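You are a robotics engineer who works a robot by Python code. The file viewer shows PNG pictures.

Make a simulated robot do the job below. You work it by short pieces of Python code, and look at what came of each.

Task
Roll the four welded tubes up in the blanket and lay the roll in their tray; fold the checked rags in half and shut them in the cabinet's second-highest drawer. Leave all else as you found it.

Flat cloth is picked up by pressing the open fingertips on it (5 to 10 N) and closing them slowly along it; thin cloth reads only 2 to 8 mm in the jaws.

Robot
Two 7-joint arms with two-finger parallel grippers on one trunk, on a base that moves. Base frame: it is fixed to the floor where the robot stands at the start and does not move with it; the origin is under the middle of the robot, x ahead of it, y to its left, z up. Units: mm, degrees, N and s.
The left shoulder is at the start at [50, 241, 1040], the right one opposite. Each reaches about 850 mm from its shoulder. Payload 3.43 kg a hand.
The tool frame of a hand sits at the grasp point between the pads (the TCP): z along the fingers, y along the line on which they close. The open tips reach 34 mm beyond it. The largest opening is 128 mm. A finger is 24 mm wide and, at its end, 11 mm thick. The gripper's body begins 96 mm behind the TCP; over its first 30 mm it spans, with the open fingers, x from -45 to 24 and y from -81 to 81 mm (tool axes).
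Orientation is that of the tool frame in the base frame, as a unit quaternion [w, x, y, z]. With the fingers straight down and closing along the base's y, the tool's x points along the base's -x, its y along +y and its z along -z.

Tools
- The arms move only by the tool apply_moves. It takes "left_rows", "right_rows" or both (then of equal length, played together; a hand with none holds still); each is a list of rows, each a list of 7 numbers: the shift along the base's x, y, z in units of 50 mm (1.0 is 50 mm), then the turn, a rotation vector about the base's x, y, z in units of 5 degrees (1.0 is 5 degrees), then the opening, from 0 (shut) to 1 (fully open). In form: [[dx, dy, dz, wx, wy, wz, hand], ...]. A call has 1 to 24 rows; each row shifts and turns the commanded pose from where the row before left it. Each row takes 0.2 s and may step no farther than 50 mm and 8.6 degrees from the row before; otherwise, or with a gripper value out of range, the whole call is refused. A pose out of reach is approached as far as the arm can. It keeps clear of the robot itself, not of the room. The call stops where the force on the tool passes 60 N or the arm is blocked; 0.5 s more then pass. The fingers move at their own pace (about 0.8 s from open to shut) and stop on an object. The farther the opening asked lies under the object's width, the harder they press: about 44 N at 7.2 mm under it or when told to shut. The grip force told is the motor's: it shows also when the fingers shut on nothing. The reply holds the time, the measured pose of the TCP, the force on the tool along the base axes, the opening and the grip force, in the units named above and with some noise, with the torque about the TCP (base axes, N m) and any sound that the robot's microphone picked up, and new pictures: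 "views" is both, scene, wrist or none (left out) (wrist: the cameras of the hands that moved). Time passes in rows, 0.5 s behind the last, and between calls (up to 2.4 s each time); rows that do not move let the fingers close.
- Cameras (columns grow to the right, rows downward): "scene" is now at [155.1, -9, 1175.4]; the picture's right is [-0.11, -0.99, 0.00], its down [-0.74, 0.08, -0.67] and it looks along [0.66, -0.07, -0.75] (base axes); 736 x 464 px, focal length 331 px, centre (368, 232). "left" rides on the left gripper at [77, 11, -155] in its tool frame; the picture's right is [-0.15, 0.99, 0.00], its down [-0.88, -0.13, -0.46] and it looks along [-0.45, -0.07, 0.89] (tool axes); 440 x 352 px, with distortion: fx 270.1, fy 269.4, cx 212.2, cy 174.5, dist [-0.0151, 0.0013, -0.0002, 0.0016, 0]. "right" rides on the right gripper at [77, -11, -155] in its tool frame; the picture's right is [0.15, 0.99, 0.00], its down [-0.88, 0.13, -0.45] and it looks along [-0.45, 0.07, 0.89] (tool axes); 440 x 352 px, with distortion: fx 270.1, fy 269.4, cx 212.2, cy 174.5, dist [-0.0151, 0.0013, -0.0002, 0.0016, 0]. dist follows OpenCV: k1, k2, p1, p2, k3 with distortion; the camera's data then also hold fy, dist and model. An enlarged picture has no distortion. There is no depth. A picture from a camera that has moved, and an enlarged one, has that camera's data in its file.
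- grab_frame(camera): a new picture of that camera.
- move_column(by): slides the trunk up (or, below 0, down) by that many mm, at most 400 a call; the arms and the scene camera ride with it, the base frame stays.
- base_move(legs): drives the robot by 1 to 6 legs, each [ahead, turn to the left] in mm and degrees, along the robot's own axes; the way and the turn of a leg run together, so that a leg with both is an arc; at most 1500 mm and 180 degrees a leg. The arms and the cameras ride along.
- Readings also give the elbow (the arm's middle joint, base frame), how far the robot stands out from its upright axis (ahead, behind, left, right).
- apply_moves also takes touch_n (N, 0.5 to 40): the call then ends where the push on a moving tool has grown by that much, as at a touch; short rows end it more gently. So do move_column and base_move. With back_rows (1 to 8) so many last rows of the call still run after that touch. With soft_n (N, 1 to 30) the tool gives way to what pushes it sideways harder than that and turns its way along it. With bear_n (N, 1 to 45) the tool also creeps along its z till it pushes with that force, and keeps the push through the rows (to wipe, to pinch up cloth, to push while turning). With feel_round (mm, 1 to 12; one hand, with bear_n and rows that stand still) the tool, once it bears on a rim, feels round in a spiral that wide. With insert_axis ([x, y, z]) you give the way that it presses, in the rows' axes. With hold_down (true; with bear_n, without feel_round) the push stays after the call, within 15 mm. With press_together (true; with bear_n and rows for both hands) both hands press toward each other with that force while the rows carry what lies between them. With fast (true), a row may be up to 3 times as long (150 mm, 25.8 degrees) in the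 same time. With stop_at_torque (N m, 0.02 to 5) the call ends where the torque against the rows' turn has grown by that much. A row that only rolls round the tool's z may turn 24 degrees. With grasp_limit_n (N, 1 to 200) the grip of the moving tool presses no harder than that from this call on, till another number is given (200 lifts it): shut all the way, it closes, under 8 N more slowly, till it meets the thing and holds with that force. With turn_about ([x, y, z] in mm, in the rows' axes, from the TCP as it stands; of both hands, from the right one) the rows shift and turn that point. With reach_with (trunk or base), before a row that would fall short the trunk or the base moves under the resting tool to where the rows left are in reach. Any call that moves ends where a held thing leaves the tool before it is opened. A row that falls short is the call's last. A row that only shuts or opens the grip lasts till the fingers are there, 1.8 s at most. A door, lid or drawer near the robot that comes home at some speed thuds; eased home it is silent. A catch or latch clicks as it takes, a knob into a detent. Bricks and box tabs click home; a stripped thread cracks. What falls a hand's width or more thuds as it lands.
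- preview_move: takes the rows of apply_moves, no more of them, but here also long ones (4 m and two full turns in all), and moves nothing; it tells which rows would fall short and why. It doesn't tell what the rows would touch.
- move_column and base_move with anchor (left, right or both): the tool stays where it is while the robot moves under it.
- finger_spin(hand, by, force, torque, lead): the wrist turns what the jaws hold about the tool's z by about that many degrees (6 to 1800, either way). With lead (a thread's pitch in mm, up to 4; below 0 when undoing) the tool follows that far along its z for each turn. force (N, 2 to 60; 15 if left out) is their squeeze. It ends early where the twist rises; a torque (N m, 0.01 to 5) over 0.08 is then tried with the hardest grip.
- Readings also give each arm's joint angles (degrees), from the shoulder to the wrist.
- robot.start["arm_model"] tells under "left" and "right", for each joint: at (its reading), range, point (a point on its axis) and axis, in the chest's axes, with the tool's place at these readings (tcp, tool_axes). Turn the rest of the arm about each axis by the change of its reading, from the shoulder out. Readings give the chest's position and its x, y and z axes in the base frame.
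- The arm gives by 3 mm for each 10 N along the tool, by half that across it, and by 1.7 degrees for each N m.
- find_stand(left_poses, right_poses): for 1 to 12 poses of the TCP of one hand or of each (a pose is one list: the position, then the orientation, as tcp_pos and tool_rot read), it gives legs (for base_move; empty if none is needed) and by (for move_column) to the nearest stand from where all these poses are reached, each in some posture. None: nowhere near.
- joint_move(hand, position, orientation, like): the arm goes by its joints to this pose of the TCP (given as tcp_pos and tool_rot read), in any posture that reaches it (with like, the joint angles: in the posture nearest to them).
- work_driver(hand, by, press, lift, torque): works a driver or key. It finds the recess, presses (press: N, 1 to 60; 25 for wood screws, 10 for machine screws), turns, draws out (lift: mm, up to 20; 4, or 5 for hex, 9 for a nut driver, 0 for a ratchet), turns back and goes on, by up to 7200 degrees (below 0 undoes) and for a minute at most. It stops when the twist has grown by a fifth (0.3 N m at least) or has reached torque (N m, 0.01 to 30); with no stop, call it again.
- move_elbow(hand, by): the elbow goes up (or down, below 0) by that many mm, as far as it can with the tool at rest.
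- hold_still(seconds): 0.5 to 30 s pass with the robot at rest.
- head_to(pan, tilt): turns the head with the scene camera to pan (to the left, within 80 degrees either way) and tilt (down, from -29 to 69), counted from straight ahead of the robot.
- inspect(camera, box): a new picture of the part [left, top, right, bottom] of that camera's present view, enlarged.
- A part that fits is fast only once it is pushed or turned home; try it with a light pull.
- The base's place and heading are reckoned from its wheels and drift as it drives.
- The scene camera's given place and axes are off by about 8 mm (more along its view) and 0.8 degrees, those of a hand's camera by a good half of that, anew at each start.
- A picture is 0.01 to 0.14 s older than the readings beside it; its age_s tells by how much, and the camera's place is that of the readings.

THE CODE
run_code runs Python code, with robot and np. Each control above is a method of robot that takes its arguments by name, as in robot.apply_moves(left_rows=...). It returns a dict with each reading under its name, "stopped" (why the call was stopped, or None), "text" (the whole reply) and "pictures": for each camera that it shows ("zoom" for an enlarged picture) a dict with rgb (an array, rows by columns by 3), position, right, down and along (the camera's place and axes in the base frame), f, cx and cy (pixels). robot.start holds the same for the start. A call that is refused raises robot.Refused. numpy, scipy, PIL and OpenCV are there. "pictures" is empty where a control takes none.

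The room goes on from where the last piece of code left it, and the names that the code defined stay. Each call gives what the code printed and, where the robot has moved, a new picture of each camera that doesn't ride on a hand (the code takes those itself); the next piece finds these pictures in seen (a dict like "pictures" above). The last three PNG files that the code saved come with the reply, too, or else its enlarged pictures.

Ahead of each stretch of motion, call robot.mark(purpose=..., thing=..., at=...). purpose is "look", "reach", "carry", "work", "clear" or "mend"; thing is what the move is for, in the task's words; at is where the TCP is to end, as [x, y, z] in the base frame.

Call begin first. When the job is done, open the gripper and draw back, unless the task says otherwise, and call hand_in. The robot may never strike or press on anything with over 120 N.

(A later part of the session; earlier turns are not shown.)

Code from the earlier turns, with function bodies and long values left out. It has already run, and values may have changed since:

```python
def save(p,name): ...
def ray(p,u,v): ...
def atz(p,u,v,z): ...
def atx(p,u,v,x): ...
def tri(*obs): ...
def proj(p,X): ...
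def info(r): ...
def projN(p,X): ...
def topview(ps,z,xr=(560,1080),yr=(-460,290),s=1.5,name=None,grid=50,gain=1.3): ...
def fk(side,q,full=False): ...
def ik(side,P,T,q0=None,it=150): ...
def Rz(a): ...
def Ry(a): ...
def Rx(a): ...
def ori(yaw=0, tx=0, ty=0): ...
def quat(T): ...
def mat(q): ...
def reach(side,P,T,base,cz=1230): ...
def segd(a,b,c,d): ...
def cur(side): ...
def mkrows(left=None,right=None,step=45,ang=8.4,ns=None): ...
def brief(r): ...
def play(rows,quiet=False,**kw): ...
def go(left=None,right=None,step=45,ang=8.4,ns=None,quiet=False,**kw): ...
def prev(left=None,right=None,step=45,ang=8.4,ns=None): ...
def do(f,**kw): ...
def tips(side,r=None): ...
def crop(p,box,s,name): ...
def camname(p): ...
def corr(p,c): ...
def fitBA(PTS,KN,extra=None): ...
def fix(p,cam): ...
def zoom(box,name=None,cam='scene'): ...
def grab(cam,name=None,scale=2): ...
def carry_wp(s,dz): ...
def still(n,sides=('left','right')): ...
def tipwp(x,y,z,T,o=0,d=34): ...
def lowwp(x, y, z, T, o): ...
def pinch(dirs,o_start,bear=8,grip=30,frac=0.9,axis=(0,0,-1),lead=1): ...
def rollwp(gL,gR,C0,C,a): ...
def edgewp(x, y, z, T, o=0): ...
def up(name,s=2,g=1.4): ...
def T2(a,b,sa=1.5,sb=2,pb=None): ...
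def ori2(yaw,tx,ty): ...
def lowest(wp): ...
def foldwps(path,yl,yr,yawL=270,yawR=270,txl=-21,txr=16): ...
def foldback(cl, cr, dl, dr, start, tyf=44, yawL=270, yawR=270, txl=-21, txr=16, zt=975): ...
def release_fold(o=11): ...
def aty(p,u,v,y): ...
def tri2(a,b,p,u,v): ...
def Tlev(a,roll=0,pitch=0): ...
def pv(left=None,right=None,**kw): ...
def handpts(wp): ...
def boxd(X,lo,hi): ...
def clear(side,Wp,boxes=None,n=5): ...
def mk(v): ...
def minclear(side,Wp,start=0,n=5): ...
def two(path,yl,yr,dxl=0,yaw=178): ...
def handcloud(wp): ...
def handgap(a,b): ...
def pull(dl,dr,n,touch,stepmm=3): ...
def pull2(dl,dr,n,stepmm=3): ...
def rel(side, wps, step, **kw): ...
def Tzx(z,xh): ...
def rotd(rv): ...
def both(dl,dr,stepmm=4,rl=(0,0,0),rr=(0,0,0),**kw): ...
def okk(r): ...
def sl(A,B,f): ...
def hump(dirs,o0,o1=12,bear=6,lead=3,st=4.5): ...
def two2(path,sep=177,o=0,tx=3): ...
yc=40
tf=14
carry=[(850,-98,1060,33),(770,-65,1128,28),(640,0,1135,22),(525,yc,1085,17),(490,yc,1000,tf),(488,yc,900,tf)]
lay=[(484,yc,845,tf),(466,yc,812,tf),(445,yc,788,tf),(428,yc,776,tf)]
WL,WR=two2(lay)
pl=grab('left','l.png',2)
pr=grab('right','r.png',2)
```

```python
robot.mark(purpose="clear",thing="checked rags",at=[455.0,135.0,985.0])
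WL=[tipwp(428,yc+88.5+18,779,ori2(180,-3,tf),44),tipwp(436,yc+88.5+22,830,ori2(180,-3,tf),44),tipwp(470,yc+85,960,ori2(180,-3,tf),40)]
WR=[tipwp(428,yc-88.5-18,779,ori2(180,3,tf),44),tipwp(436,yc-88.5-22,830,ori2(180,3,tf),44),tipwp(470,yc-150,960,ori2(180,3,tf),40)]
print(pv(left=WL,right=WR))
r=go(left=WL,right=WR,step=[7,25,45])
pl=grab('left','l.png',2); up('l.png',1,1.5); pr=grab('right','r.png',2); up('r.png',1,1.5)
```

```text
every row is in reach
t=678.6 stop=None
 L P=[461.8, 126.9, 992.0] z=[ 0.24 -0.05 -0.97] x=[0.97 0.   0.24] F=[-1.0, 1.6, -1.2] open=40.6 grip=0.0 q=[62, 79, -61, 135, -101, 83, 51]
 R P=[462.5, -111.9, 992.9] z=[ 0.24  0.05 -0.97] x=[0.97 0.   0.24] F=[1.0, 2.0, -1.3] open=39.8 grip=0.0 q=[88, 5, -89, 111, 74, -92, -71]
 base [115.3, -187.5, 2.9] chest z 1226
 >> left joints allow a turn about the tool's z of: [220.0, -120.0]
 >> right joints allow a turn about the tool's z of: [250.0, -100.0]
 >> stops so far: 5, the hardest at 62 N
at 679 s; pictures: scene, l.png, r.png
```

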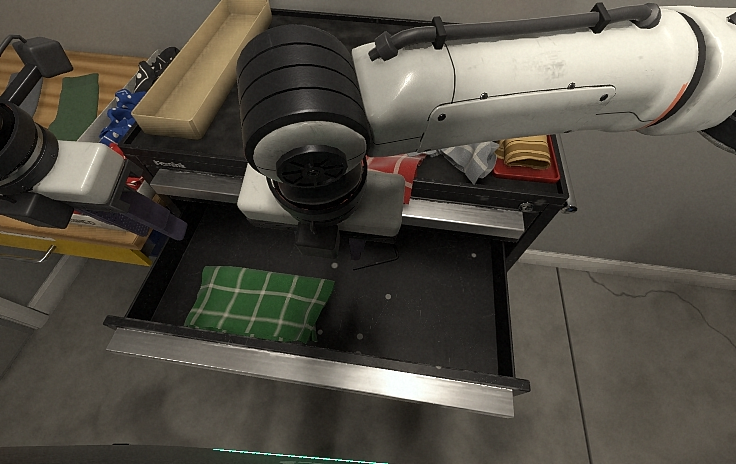

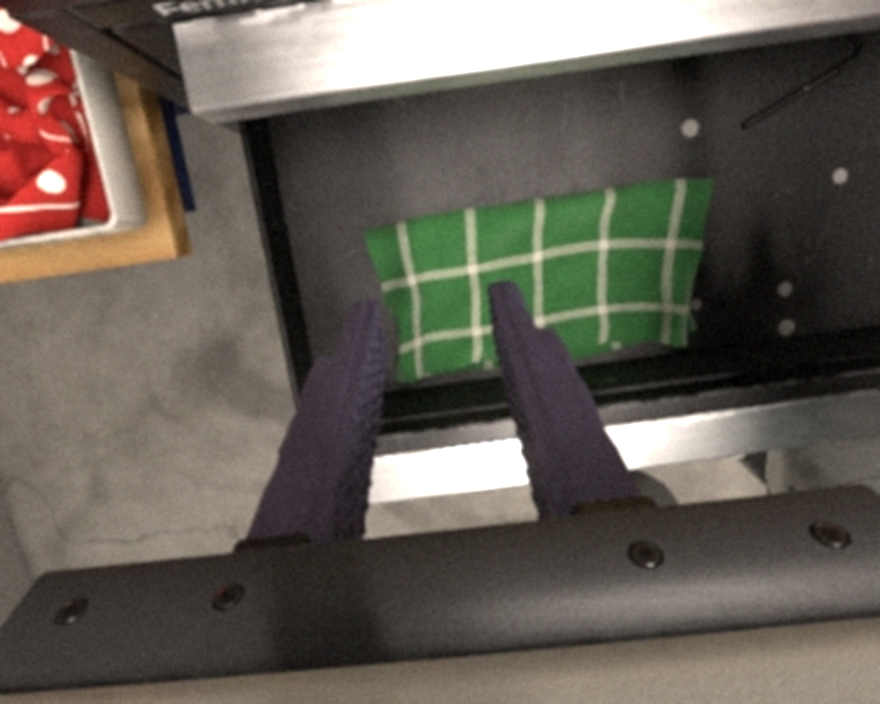

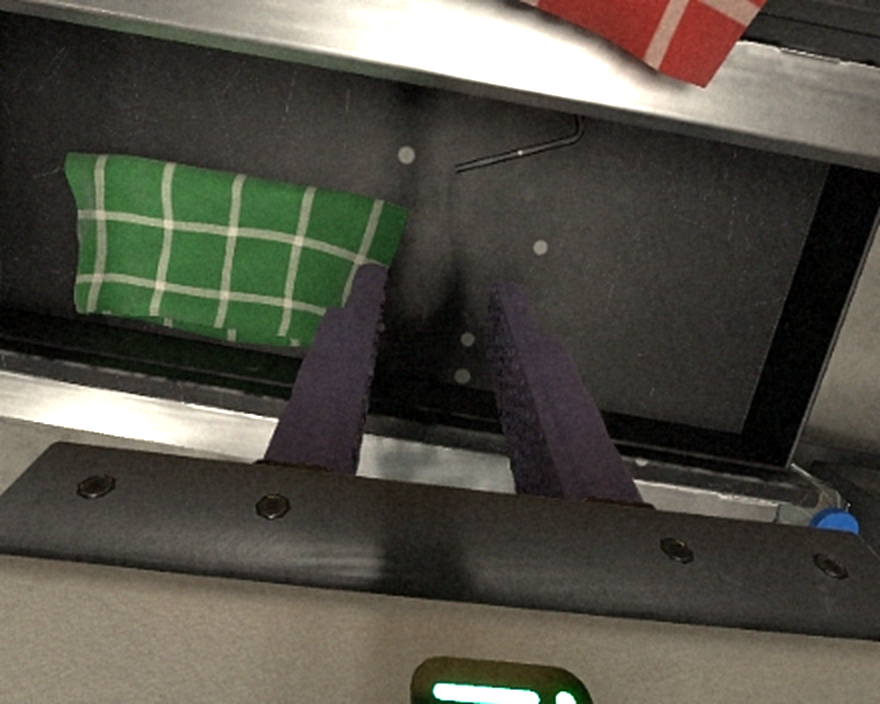

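```python
pzs=zoom((175,255,345,362),'zs.png'); up('zs.png',1.5,1.8)
pzl=zoom((290,110,380,182),'zl.png',cam='left'); up('zl.png',2,1.8)
pzr=zoom((20,90,110,162),'zr.png',cam='right'); up('zr.png',2,2.0)
for u,v in ((366,232),(400,381),(686,346),(711,179)): print(np.round(atz(pl,u/2,v/2,769),1))
```

```text
[506.3 162.6 769. ]
[393.  157.5 769. ]
[384.4 -60.5 769. ]
[503.6 -84.6 769. ]
at 679 s; pictures: zs.png, zl.png, zr.png
```

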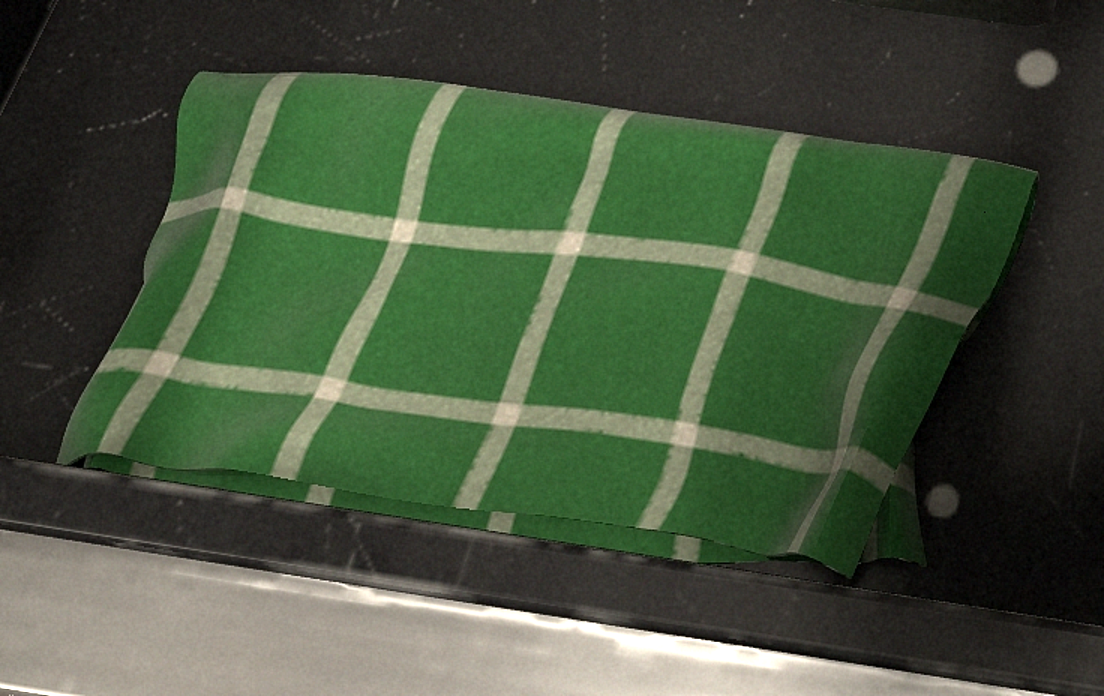

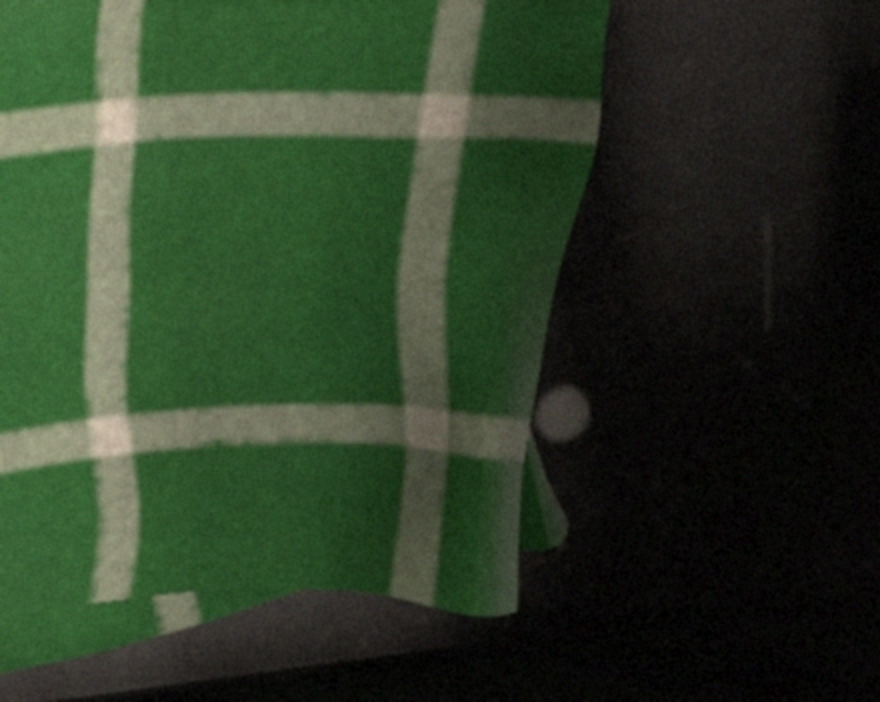

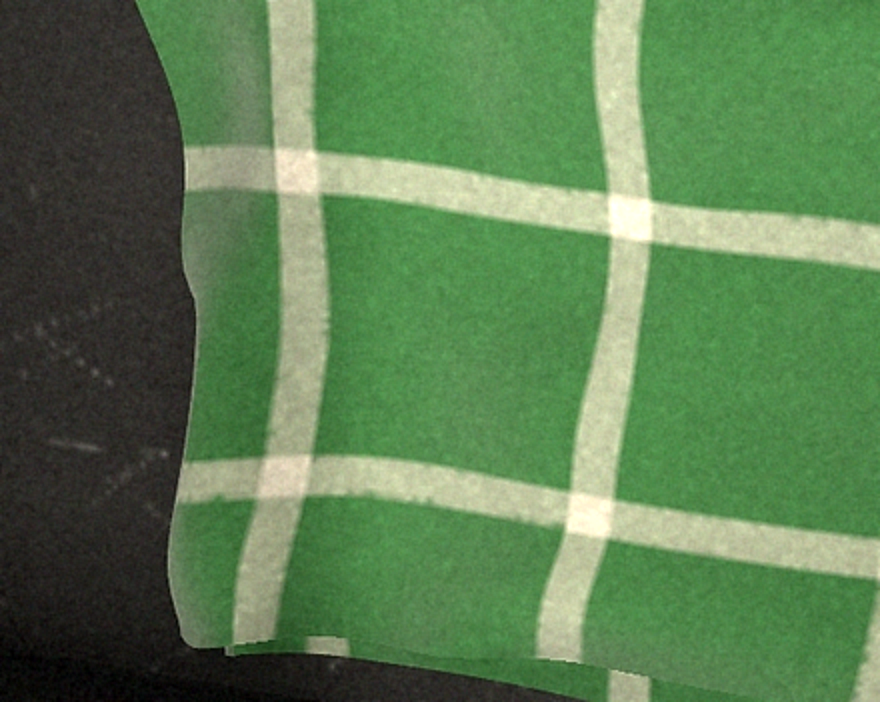

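```python
PR,TR,_=cur('right'); PL,TL,_=cur('left')
TrR=ori2(100,0,30); TrL=ori2(180,-3,10)
WL=[tipwp(520,80,1020,TrL,44),tipwp(600,25,1030,TrL,44)]
WR=[tipwp(490,-160,1010,sl(TR,TrR,0.5),36),tipwp(535,-200,1025,TrR,30)]
t=pv(left=WL,right=WR); print(t,[handgap(a,b) for a,b in zip(WL,WR)]); clear('left',WL); clear('right',WR)
robot.mark(purpose="reach",thing="checked rags",at=[float(x) for x in WL[-1][0]])
if 'every row' in t: r=go(left=WL,right=WR,step=40)
pl=grab('left','l.png',2); up('l.png',1,1.4); pr=grab('right','r.png',2); up('r.png',1,1.4)
```

```text
every row is in reach [85, 79]
[ 520.   80. 1020.] {}
[ 600.   25. 1030.] {'cab': (57, 185)}
[ 490. -160. 1010.] {}
[ 535. -200. 1025.] {}
t=681.1 stop=None
 L P=[594.4, 26.7, 1063.7] z=[ 0.17 -0.05 -0.98] x=[ 0.99 -0.    0.17] F=[-1.4, 1.0, -0.3] open=43.5 grip=0.1 q=[81, 41, -65, 102, -99, 101, 54]
 R P=[517.2, -199.6, 1054.3] z=[ 0.5  -0.01 -0.87] x=[ 0.15 -0.99  0.09] F=[-0.5, 1.2, -0.1] open=29.8 grip=0.0 q=[97, 19, -89, 124, 69, -98, 7]
 base [115.3, -187.5, 2.9] chest z 1225
 >> left joints allow a turn about the tool's z of: [220.0, -120.0]
 >> right joints allow a turn about the tool's z of: [170.0, -180.0]
 >> stops so far: 5, the hardest at 62 N
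at 681 s; pictures: scene, l.png, r.png
```

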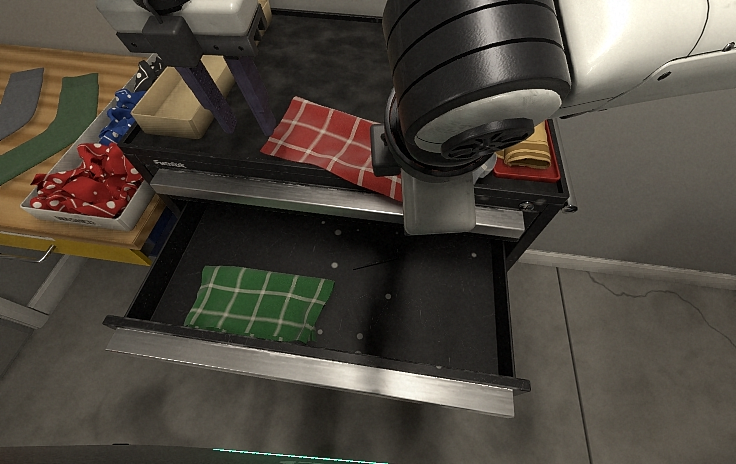

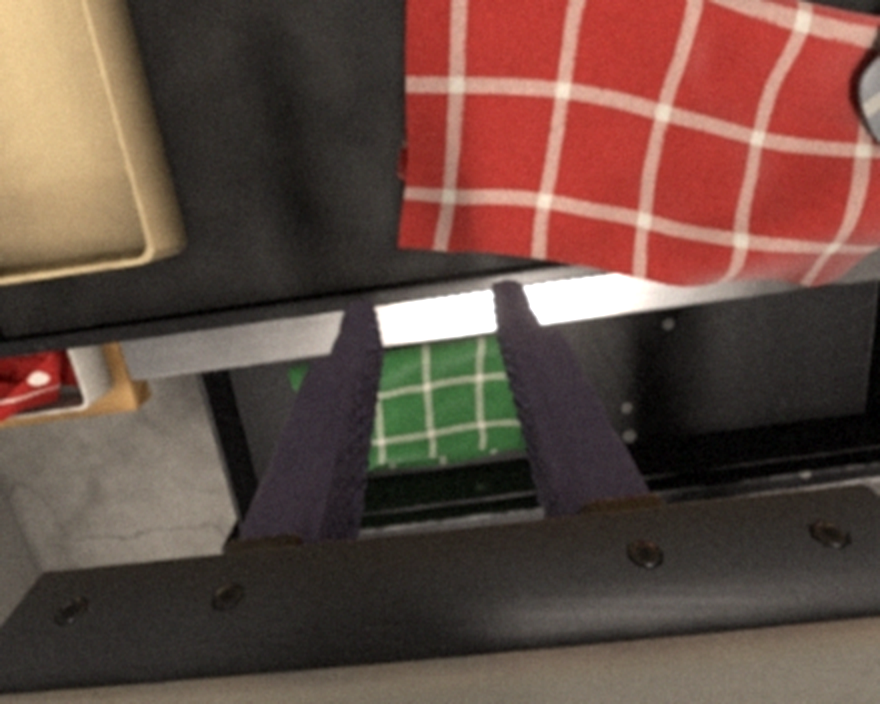

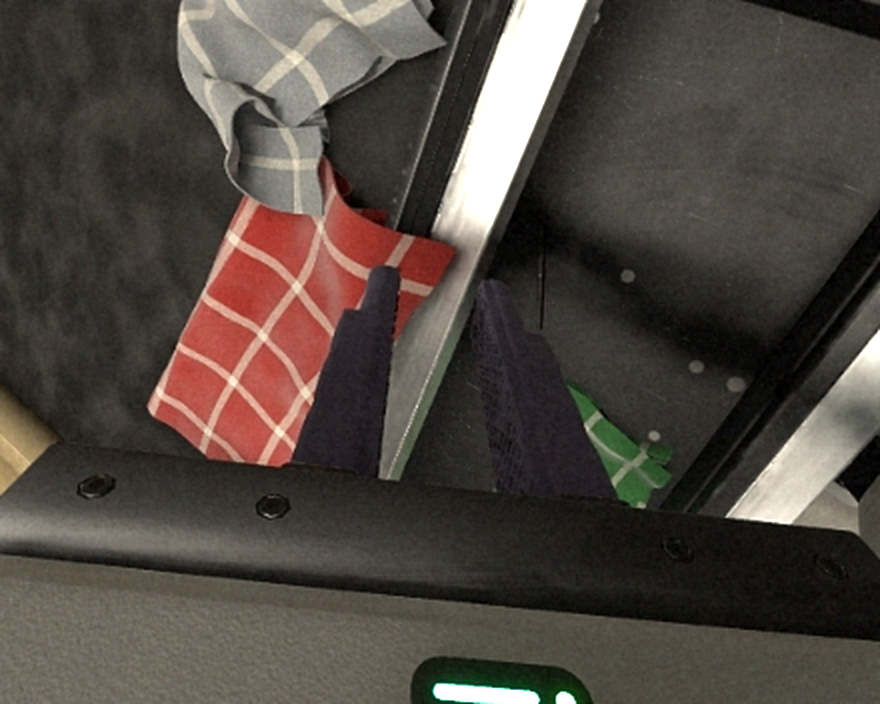

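```python
pzr=zoom((150,70,250,150),'zr.png',cam='right'); up('zr.png',2,1.6)
pzl=zoom((170,60,270,140),'zl.png',cam='left'); up('zl.png',2,1.5)
pzs=zoom((245,85,385,185),'zs.png'); up('zs.png',1.5,1.6)
print('stripe end',tri((pl,808/2,285/2),(pr,432/2,290/2)))
print('crossing',tri((pl,865/2,152/2),(pr,323/2,224/2)))
for z in (955,960,965,970,975): print(z,np.round(atz(pr,455/2,247/2,z),1))
print('left corner',np.round(atz(pl,398/2,246/2,961),1),'bottom corner',np.round(atz(pl,399/2,178/2,960),1),'edge',np.round(atz(pl,402/2,193/2,962),1),np.round(atz(pl,540/2,256/2,962),1),'rim',np.round(atz(pl,398/2,285/2,961),1))
```

```text
stripe end (array([ 566.732, -174.432,  952.769]), [0.7, 0.7])
crossing (array([ 632.169, -185.811,  970.634]), [0.9, 0.9])
955 [ 562.5 -202.2  955. ]
960 [ 560.6 -203.6  960. ]
965 [ 558.6 -204.9  965. ]
970 [ 556.6 -206.3  970. ]
975 [ 554.6 -207.7  975. ]
left corner [622.5  37.6 961. ] bottom corner [654.2  31.6 960. ] edge [647.2  31.3 962. ] [606.3 -31.4 962. ] rim [603.3  41.  961. ]
at 681 s; pictures: zr.png, zl.png, zs.png
```

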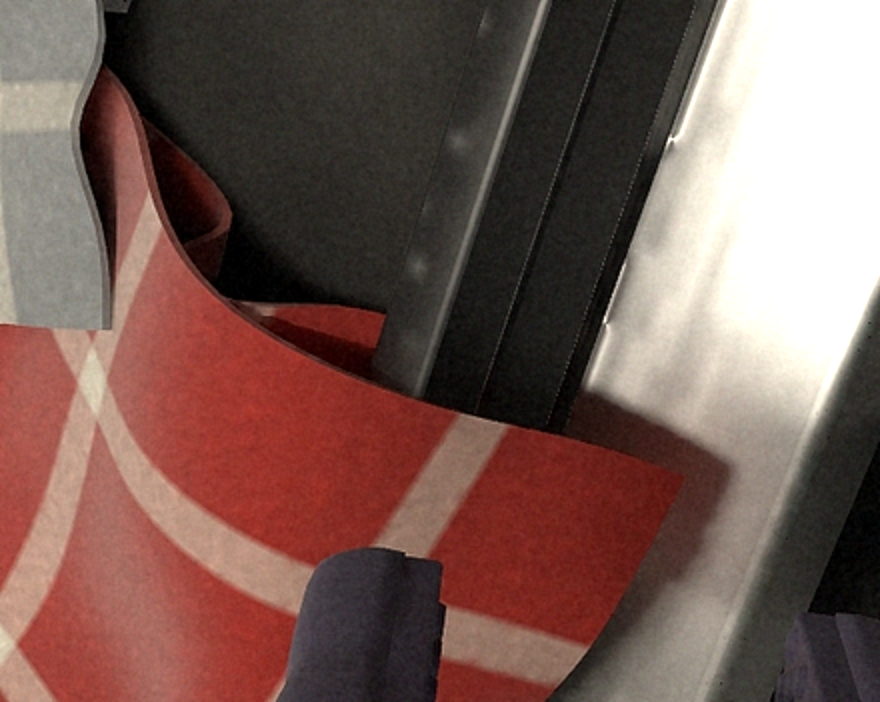

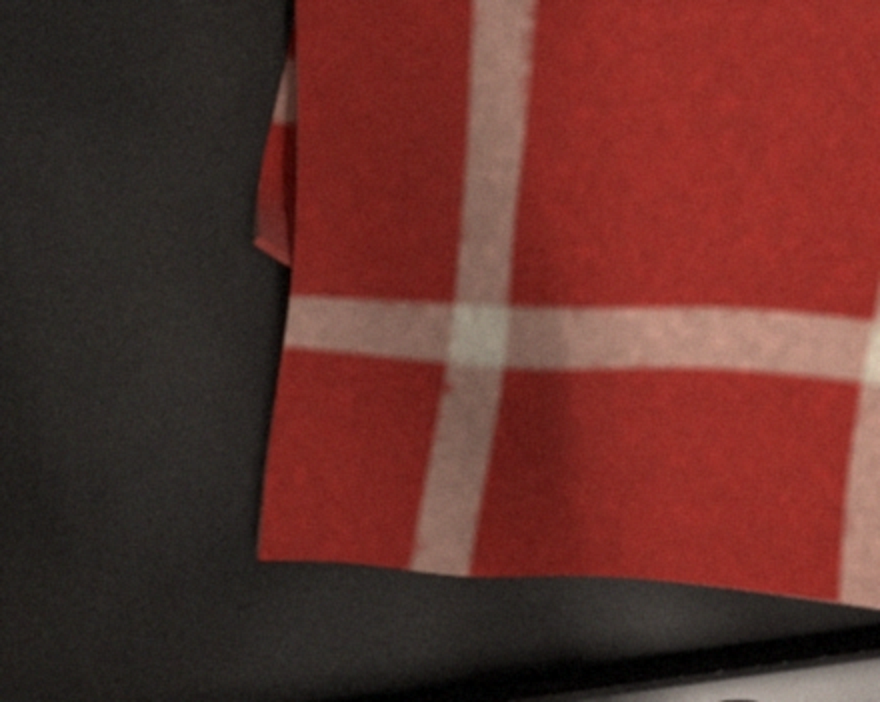

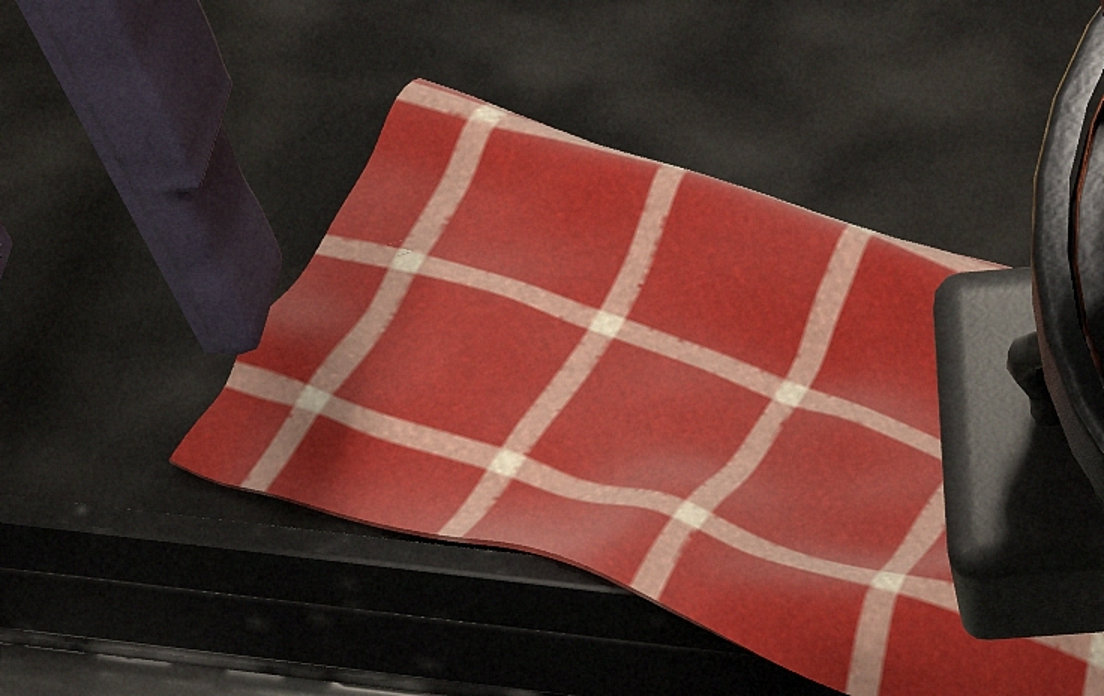

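```python
PR,TR,_=cur('right'); PL,TL,_=cur('left')
Td=ori2(165,0,6)
WL=[tipwp(620,100,1055,TrL,44),tipwp(640,165,1060,TrL,44),tipwp(640,165,1060,TrL,44)]
WR=[tipwp(600,-150,1040,sl(TR,Td,0.55),60),tipwp(672,-98,995,Td,84),lowwp(666,-98,969,Td,84)]
t=pv(left=WL,right=WR); print(t,[handgap(a,b) for a,b in zip(WL,WR)],handgap(WL[-1],lowwp(730,-26,962,ori2(180,0,6),84)))
print(pv(right=WR+[lowwp(730,-26,960,ori2(180,0,6),84)]))
robot.mark(purpose="reach",thing="checked rags",at=[float(x) for x in WR[-1][0]])
if 'every row' in t: r=go(left=WL,right=WR,step=[40,40,12])
pr=grab('right','r.png',2); up('r.png',1,1.4)
```

```text
every row is in reach [95, 99, 107] 65
right hand would fall short: row 12, 13 (row 12: the arm would meet the robot's body; short by 33.0 mm and 5.0 degrees; no clear posture reaches the last pose from here; it does with the base 300.0 mm ahead and 0.0 to the left; it does with the tool turned by [21.0, -21.0, 2.0] degrees about the base axes; with reach_with the robot looks for a place from which the rows are in reach)
t=684.0 stop=None
 L P=[634.1, 166.0, 1093.0] z=[ 0.18 -0.05 -0.98] x=[ 0.98 -0.    0.18] F=[-0.8, -0.6, 1.0] open=43.5 grip=0.1 q=[83, 51, -62, 87, -98, 102, 29]
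 R P=[673.4, -101.2, 1003.4] z=[ 0.1   0.   -0.99] x=[ 0.96 -0.26  0.1 ] F=[0.4, -0.6, 0.4] open=83.6 grip=0.1 q=[90, -7, -88, 48, 84, -88, -106]
 base [115.3, -187.5, 2.9] chest z 1225
 >> left joints allow a turn about the tool's z of: [200.0, -140.0]
 >> right joints allow a turn about the tool's z of: [280.0, -60.0]
 >> stops so far: 5, the hardest at 62 N
at 684 s; pictures: scene, r.png
```

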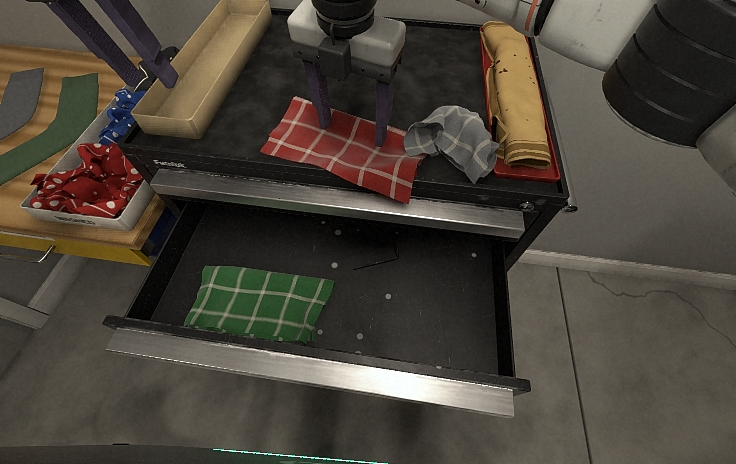

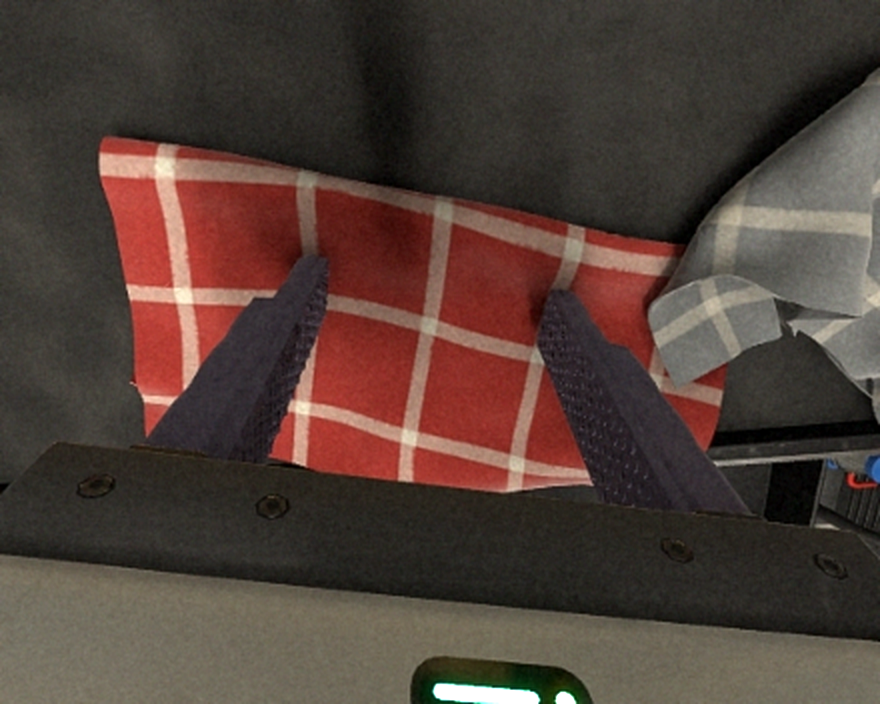

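```python
WR=[lowwp(666,-98,969,Td,84),lowwp(690,-80,969,ori2(173,0,12),84),lowwp(728,-30,969,ori2(180,0,21),84)]
rows=mkrows(right=WR,step=9,ns=[4,0,0]); print(len(rows['right']))
t=robot.preview_move(right_rows=rows['right'])['text']; print(t, pv(right=[lowwp(728,-30,955,ori2(180,0,21),84)]), handgap(cur('left'),WR[-1]))
if 'every row' in t:
    robot.mark(purpose="work",thing="checked rags",at=[float(x) for x in WR[-1][0]])
    r=play(rows,bear_n=5,insert_axis=[0,0,-1])
    print(lowest(cur('right')))
pr=grab('right','r.png',2); up('r.png',1,1.4)
```

```text
15
right hand would fall short: row 12, 13, 14, 15 (row 12: the arm would meet the robot's body; short by 5.0 mm and 1.0 degrees; no clear posture reaches the last pose from here; it does with the base 100.0 mm ahead and 0.0 to the left; it does with the tool turned by [10.0, -11.0, 4.0] degrees about the base axes; with reach_with the robot looks for a place from which the rows are in reach) right hand would fall short: row 2, 3 (row 2: the arm would meet the robot's body; short by 6.0 mm and 1.0 degrees; no clear posture reaches the last pose from here; it does with the base 100.0 mm ahead and 0.0 to the left; it does with the tool turned by [10.0, -11.0, 4.0] degrees about the base axes; with reach_with the robot looks for a place from which the rows are in reach) 62
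at 684 s; pictures: scene, r.png
```

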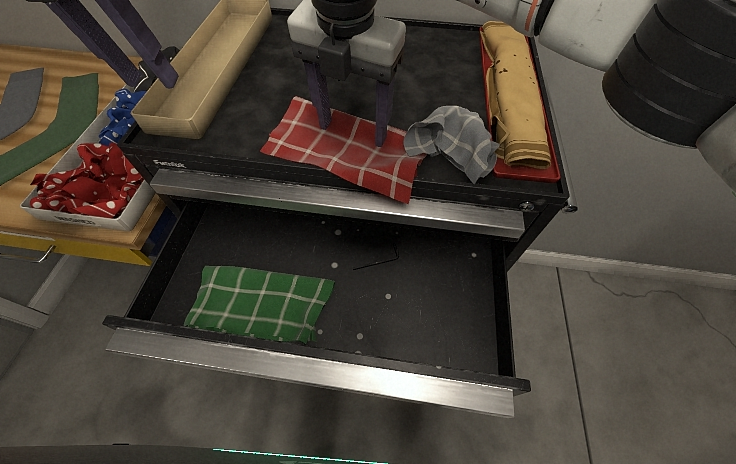

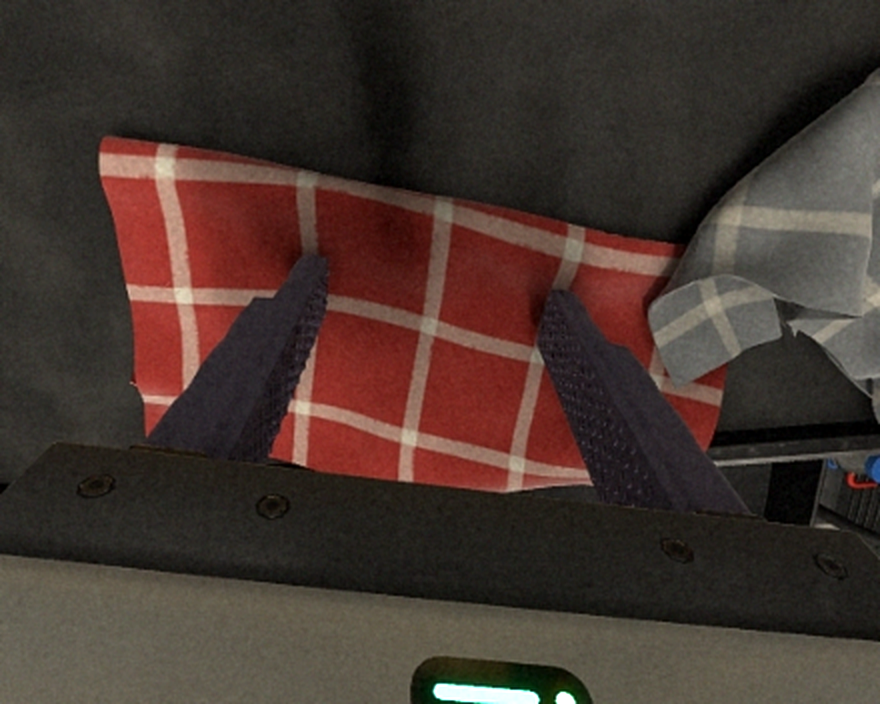

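```python
for (xe,ye,te) in ((722,-34,30),(718,-38,32),(715,-42,32),(712,-48,32)):
    WR=[lowwp(666,-98,969,Td,84),lowwp(686,-82,969,ori2(172,0,te*0.6),84),lowwp(xe,ye,969,ori2(180,0,te),84)]
    rows=mkrows(right=WR,step=9,ang=3,ns=[4,0,0])
    t=robot.preview_move(right_rows=rows['right'])['text']; t2=pv(right=[WR[1],lowwp(xe,ye,952,ori2(180,0,te),84)]); print(xe,ye,te,len(rows['right']),t[:90],t2[:60])
    if 'every row' in t and 'every row' in t2:
        robot.mark(purpose="work",thing="checked rags",at=[float(x) for x in WR[-1][0]])
        r=play(rows,bear_n=5,insert_axis=[0,0,-1]); print(lowest(cur('right'))); break
pr=grab('right','r.png',2); up('r.png',1,1.4)
```

```text
722 -34 30 16 every row is in reach every row is in reach
t=687.7 stop=None
 L P=[633.8, 165.7, 1093.3] z=[ 0.18 -0.05 -0.98] x=[ 0.98 -0.    0.18] F=[-0.1, -0.1, 0.3] open=43.5 grip=0.2 q=[83, 51, -62, 87, -98, 102, 29]
 R P=[714.4, -33.2, 997.0] z=[ 0.5  -0.   -0.86] x=[0.86 0.01 0.5 ] F=[0.2, -0.6, 3.1] open=83.6 grip=0.0 q=[90, -16, -97, 47, 66, -74, -108]
 base [115.3, -187.5, 2.9] chest z 1225
 >> right joints allow a turn about the tool's z of: [230.0, -60.0]
 >> stops so far: 5, the hardest at 62 N
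(961.9, 1041.5)
at 688 s; pictures: scene, r.png
```

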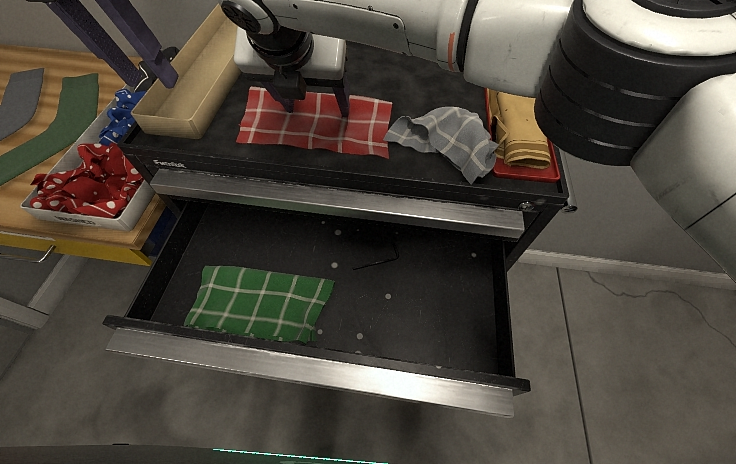

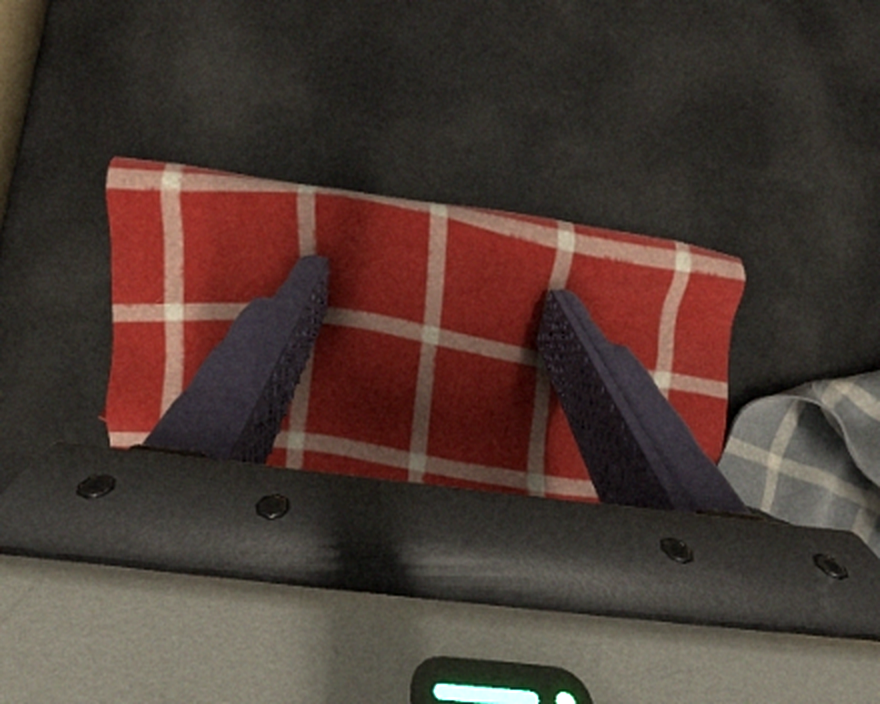

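```python
pzs=zoom((360,90,520,190),'zs0.png')
print('grey corner',np.round(atz(pzs,(385-360)*736/160,(139-90)*736/160,962),1))
P,T,o=cur('right'); z0=lowest((P,T,o))[0]
for (xe,ye,te) in ((790,-34,40),(786,-38,42),(780,-42,42)):
    WR=[lowwp(722,-34,z0,ori2(180,0,30),84),lowwp(xe,ye,z0,ori2(180,0,te),84)]
    rows=mkrows(right=WR[1:],step=9,ang=3)
    t=robot.preview_move(right_rows=rows['right'])['text']; t2=pv(right=[lowwp(xe,ye,952,ori2(180,0,te),84)]); print(xe,ye,te,len(rows['right']),t[:90],t2[:60])
    if 'every row' in t and 'every row' in t2:
        robot.mark(purpose="work",thing="checked rags",at=[float(x) for x in WR[-1][0]])
        r=play(rows,bear_n=5,insert_axis=[0,0,-1]); print(lowest(cur('right'))); break
pr=grab('right','r.png',2); up('r.png',1,1.4)
```

```text
grey corner [ 677.3 -152.5  962. ]
790 -34 40 7 right hand would fall short: row 4, 5, 6, 7 (row 4: the arm would meet the robot's body; s right hand would fall short: row 1, 2 (row 1: the arm would 
786 -38 42 7 every row is in reach right hand would fall short: row 2 (row 2: the arm would mee
780 -42 42 6 every row is in reach every row is in reach
t=689.4 stop=None
 L P=[633.7, 165.8, 1093.3] z=[ 0.18 -0.05 -0.98] x=[ 0.98 -0.    0.18] F=[-0.4, -0.4, 0.6] open=43.5 grip=0.1 q=[83, 51, -62, 87, -98, 102, 29]
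 R P=[765.3, -41.9, 994.7] z=[ 0.67  0.   -0.74] x=[ 0.74 -0.    0.67] F=[-1.0, 0.8, 2.5] open=83.6 grip=0.6 q=[88, -16, -102, 45, 56, -66, -103]
 base [115.3, -187.5, 2.9] chest z 1225
 >> right joints allow a turn about the tool's z of: [210.0, -70.0]
 >> stops so far: 5, the hardest at 62 N
(962.0, 1011.3)
at 689 s; pictures: scene, zs0.png, r.png
```

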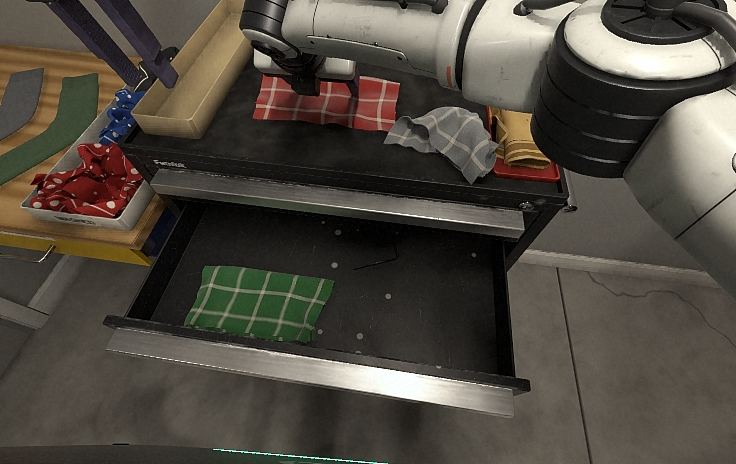

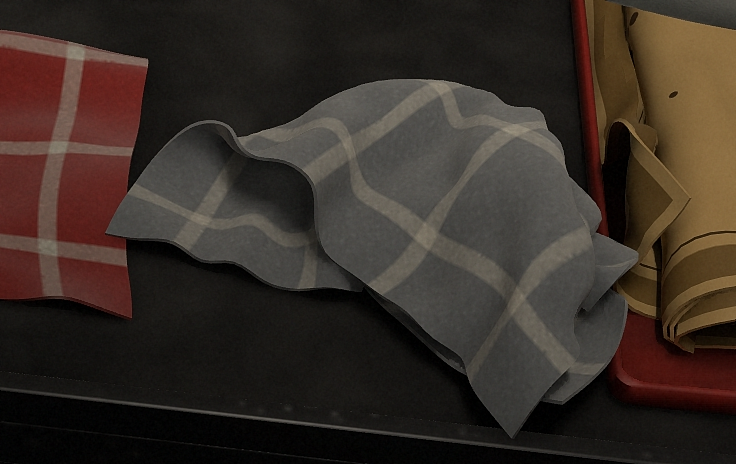

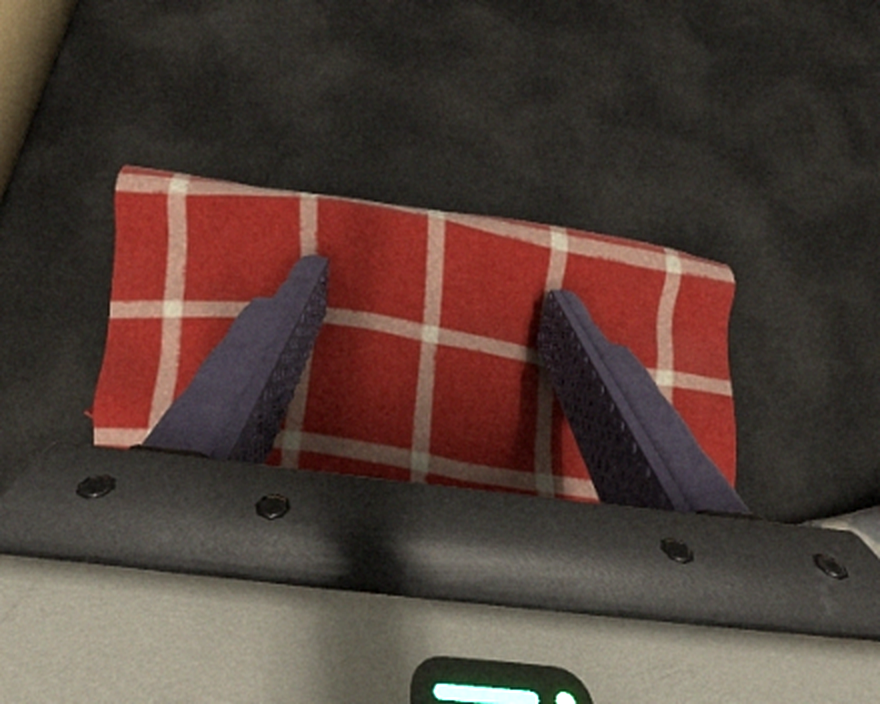

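```python
PR,TR,_=cur('right'); PL,TL,_=cur('left')
TrL=ori2(180,-2,20); TrR=ori2(180,2,20)
WL=[(PL,TL,44),tipwp(680,125,1050,sl(TL,TrL,0.6),44),tipwp(712,64,1012,TrL,44)]
WR=[(PR+[-6,0,22],TR,84),tipwp(745,-110,1020,sl(TR,TrR,0.6),56),tipwp(714,-146,1016,TrR,44)]
t=pv(left=WL,right=WR); print(t,[handgap(a,b) for a,b in zip(WL,WR)]); clear('left',WL)
robot.mark(purpose="reach",thing="checked rags",at=[float(x) for x in WL[-1][0]])
if 'every row' in t: r=go(left=WL,right=WR,step=[15,35,30])
pl=grab('left','l.png',2); up('l.png',1,1.4); pr=grab('right','r.png',2); up('r.png',1,1.4)
```

```text
every row is in reach [72, 82, 57]
[ 640.  164. 1060.] {'bin': (55, 185)}
[ 680.  125. 1050.] {'bin': (43, 161)}
[ 712.   64. 1012.] {'cab': (38, 142), 'bin': (23, 114)}
t=692.2 stop=None
 L P=[701.0, 66.1, 1043.9] z=[ 0.34 -0.04 -0.94] x=[0.94 0.   0.34] F=[0.1, 0.4, -0.3] open=43.5 grip=0.1 q=[79, 38, -66, 86, -111, 89, 39]
 R P=[703.1, -148.1, 1045.5] z=[ 0.34  0.03 -0.94] x=[0.94 0.   0.34] F=[0.6, -0.8, 1.2] open=44.2 grip=0.0 q=[95, 6, -90, 70, 78, -82, -113]
 base [115.3, -187.5, 2.9] chest z 1224
 >> left joints allow a turn about the tool's z of: [210.0, -150.0]
 >> right joints allow a turn about the tool's z of: [310.0, -60.0]
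 >> stops so far: 5, the hardest at 62 N
at 692 s; pictures: scene, l.png, r.png
```

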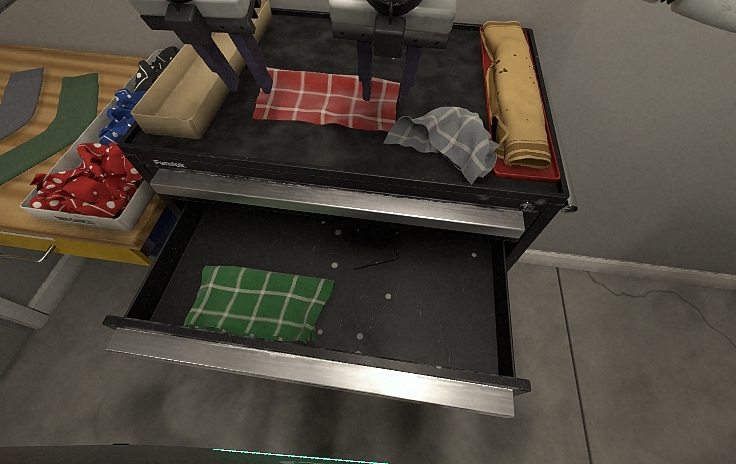

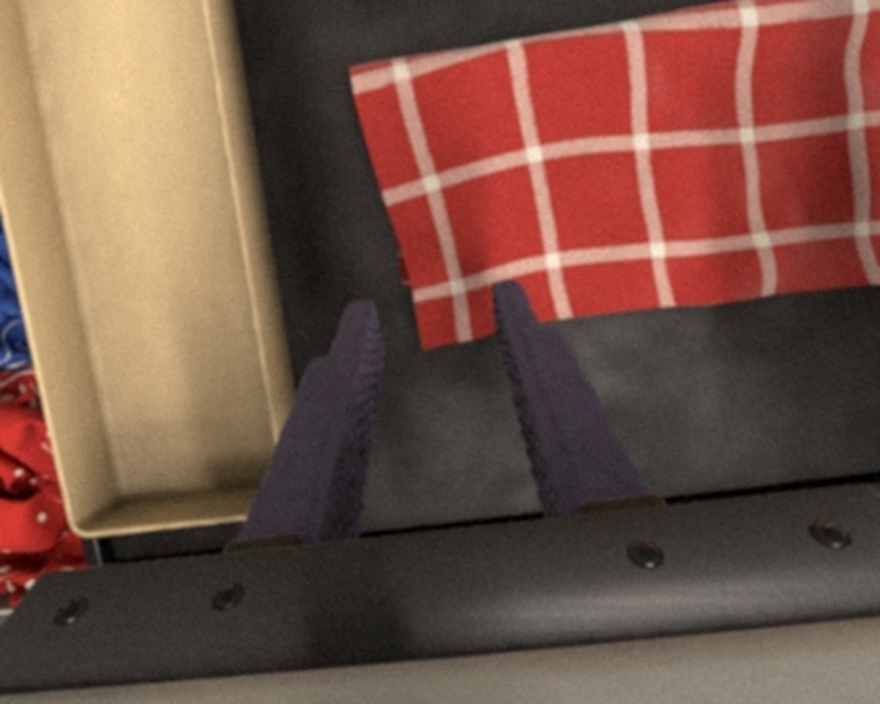

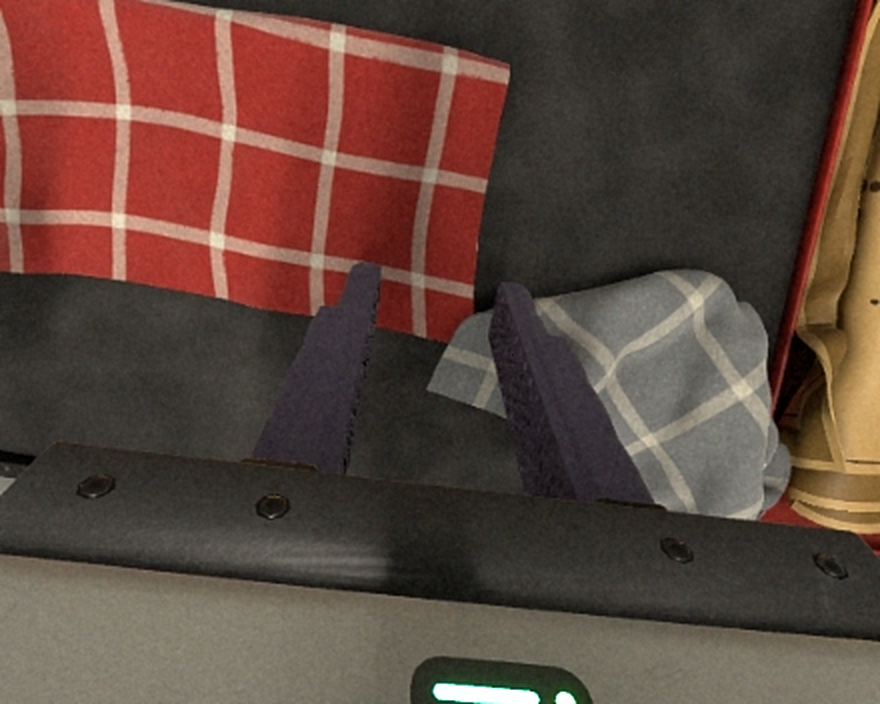

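```python
pzl=zoom((170,100,270,180),'zl.png',cam='left'); up('zl.png',2,1.5)
pzr=zoom((190,105,290,185),'zr.png',cam='right'); up('zr.png',2,1.5)
pzs=zoom((355,75,455,155),'zs.png'); up('zs.png',1.5,1.7)
for nm,p,pts in (('L',pl,[(421,351),(413,296),(401,281),(385,197),(350,67),(565,318)]),('R',pr,[(447,341),(473,293),(486,185),(510,66),(318,311),(476,255)])):
    print(nm,[np.round(atz(p,u/2,v/2,961)[:2],1).tolist() for u,v in pts])
```

```text
L [[694.7, 74.6], [721.4, 74.3], [729.3, 78.8], [768.9, 80.0], [828.4, 86.5], [699.9, 4.4]]
R [[694.3, -157.5], [719.3, -166.2], [770.3, -164.0], [824.6, -166.1], [699.4, -93.5], [737.4, -164.7]]
at 692 s; pictures: zl.png, zr.png, zs.png
```

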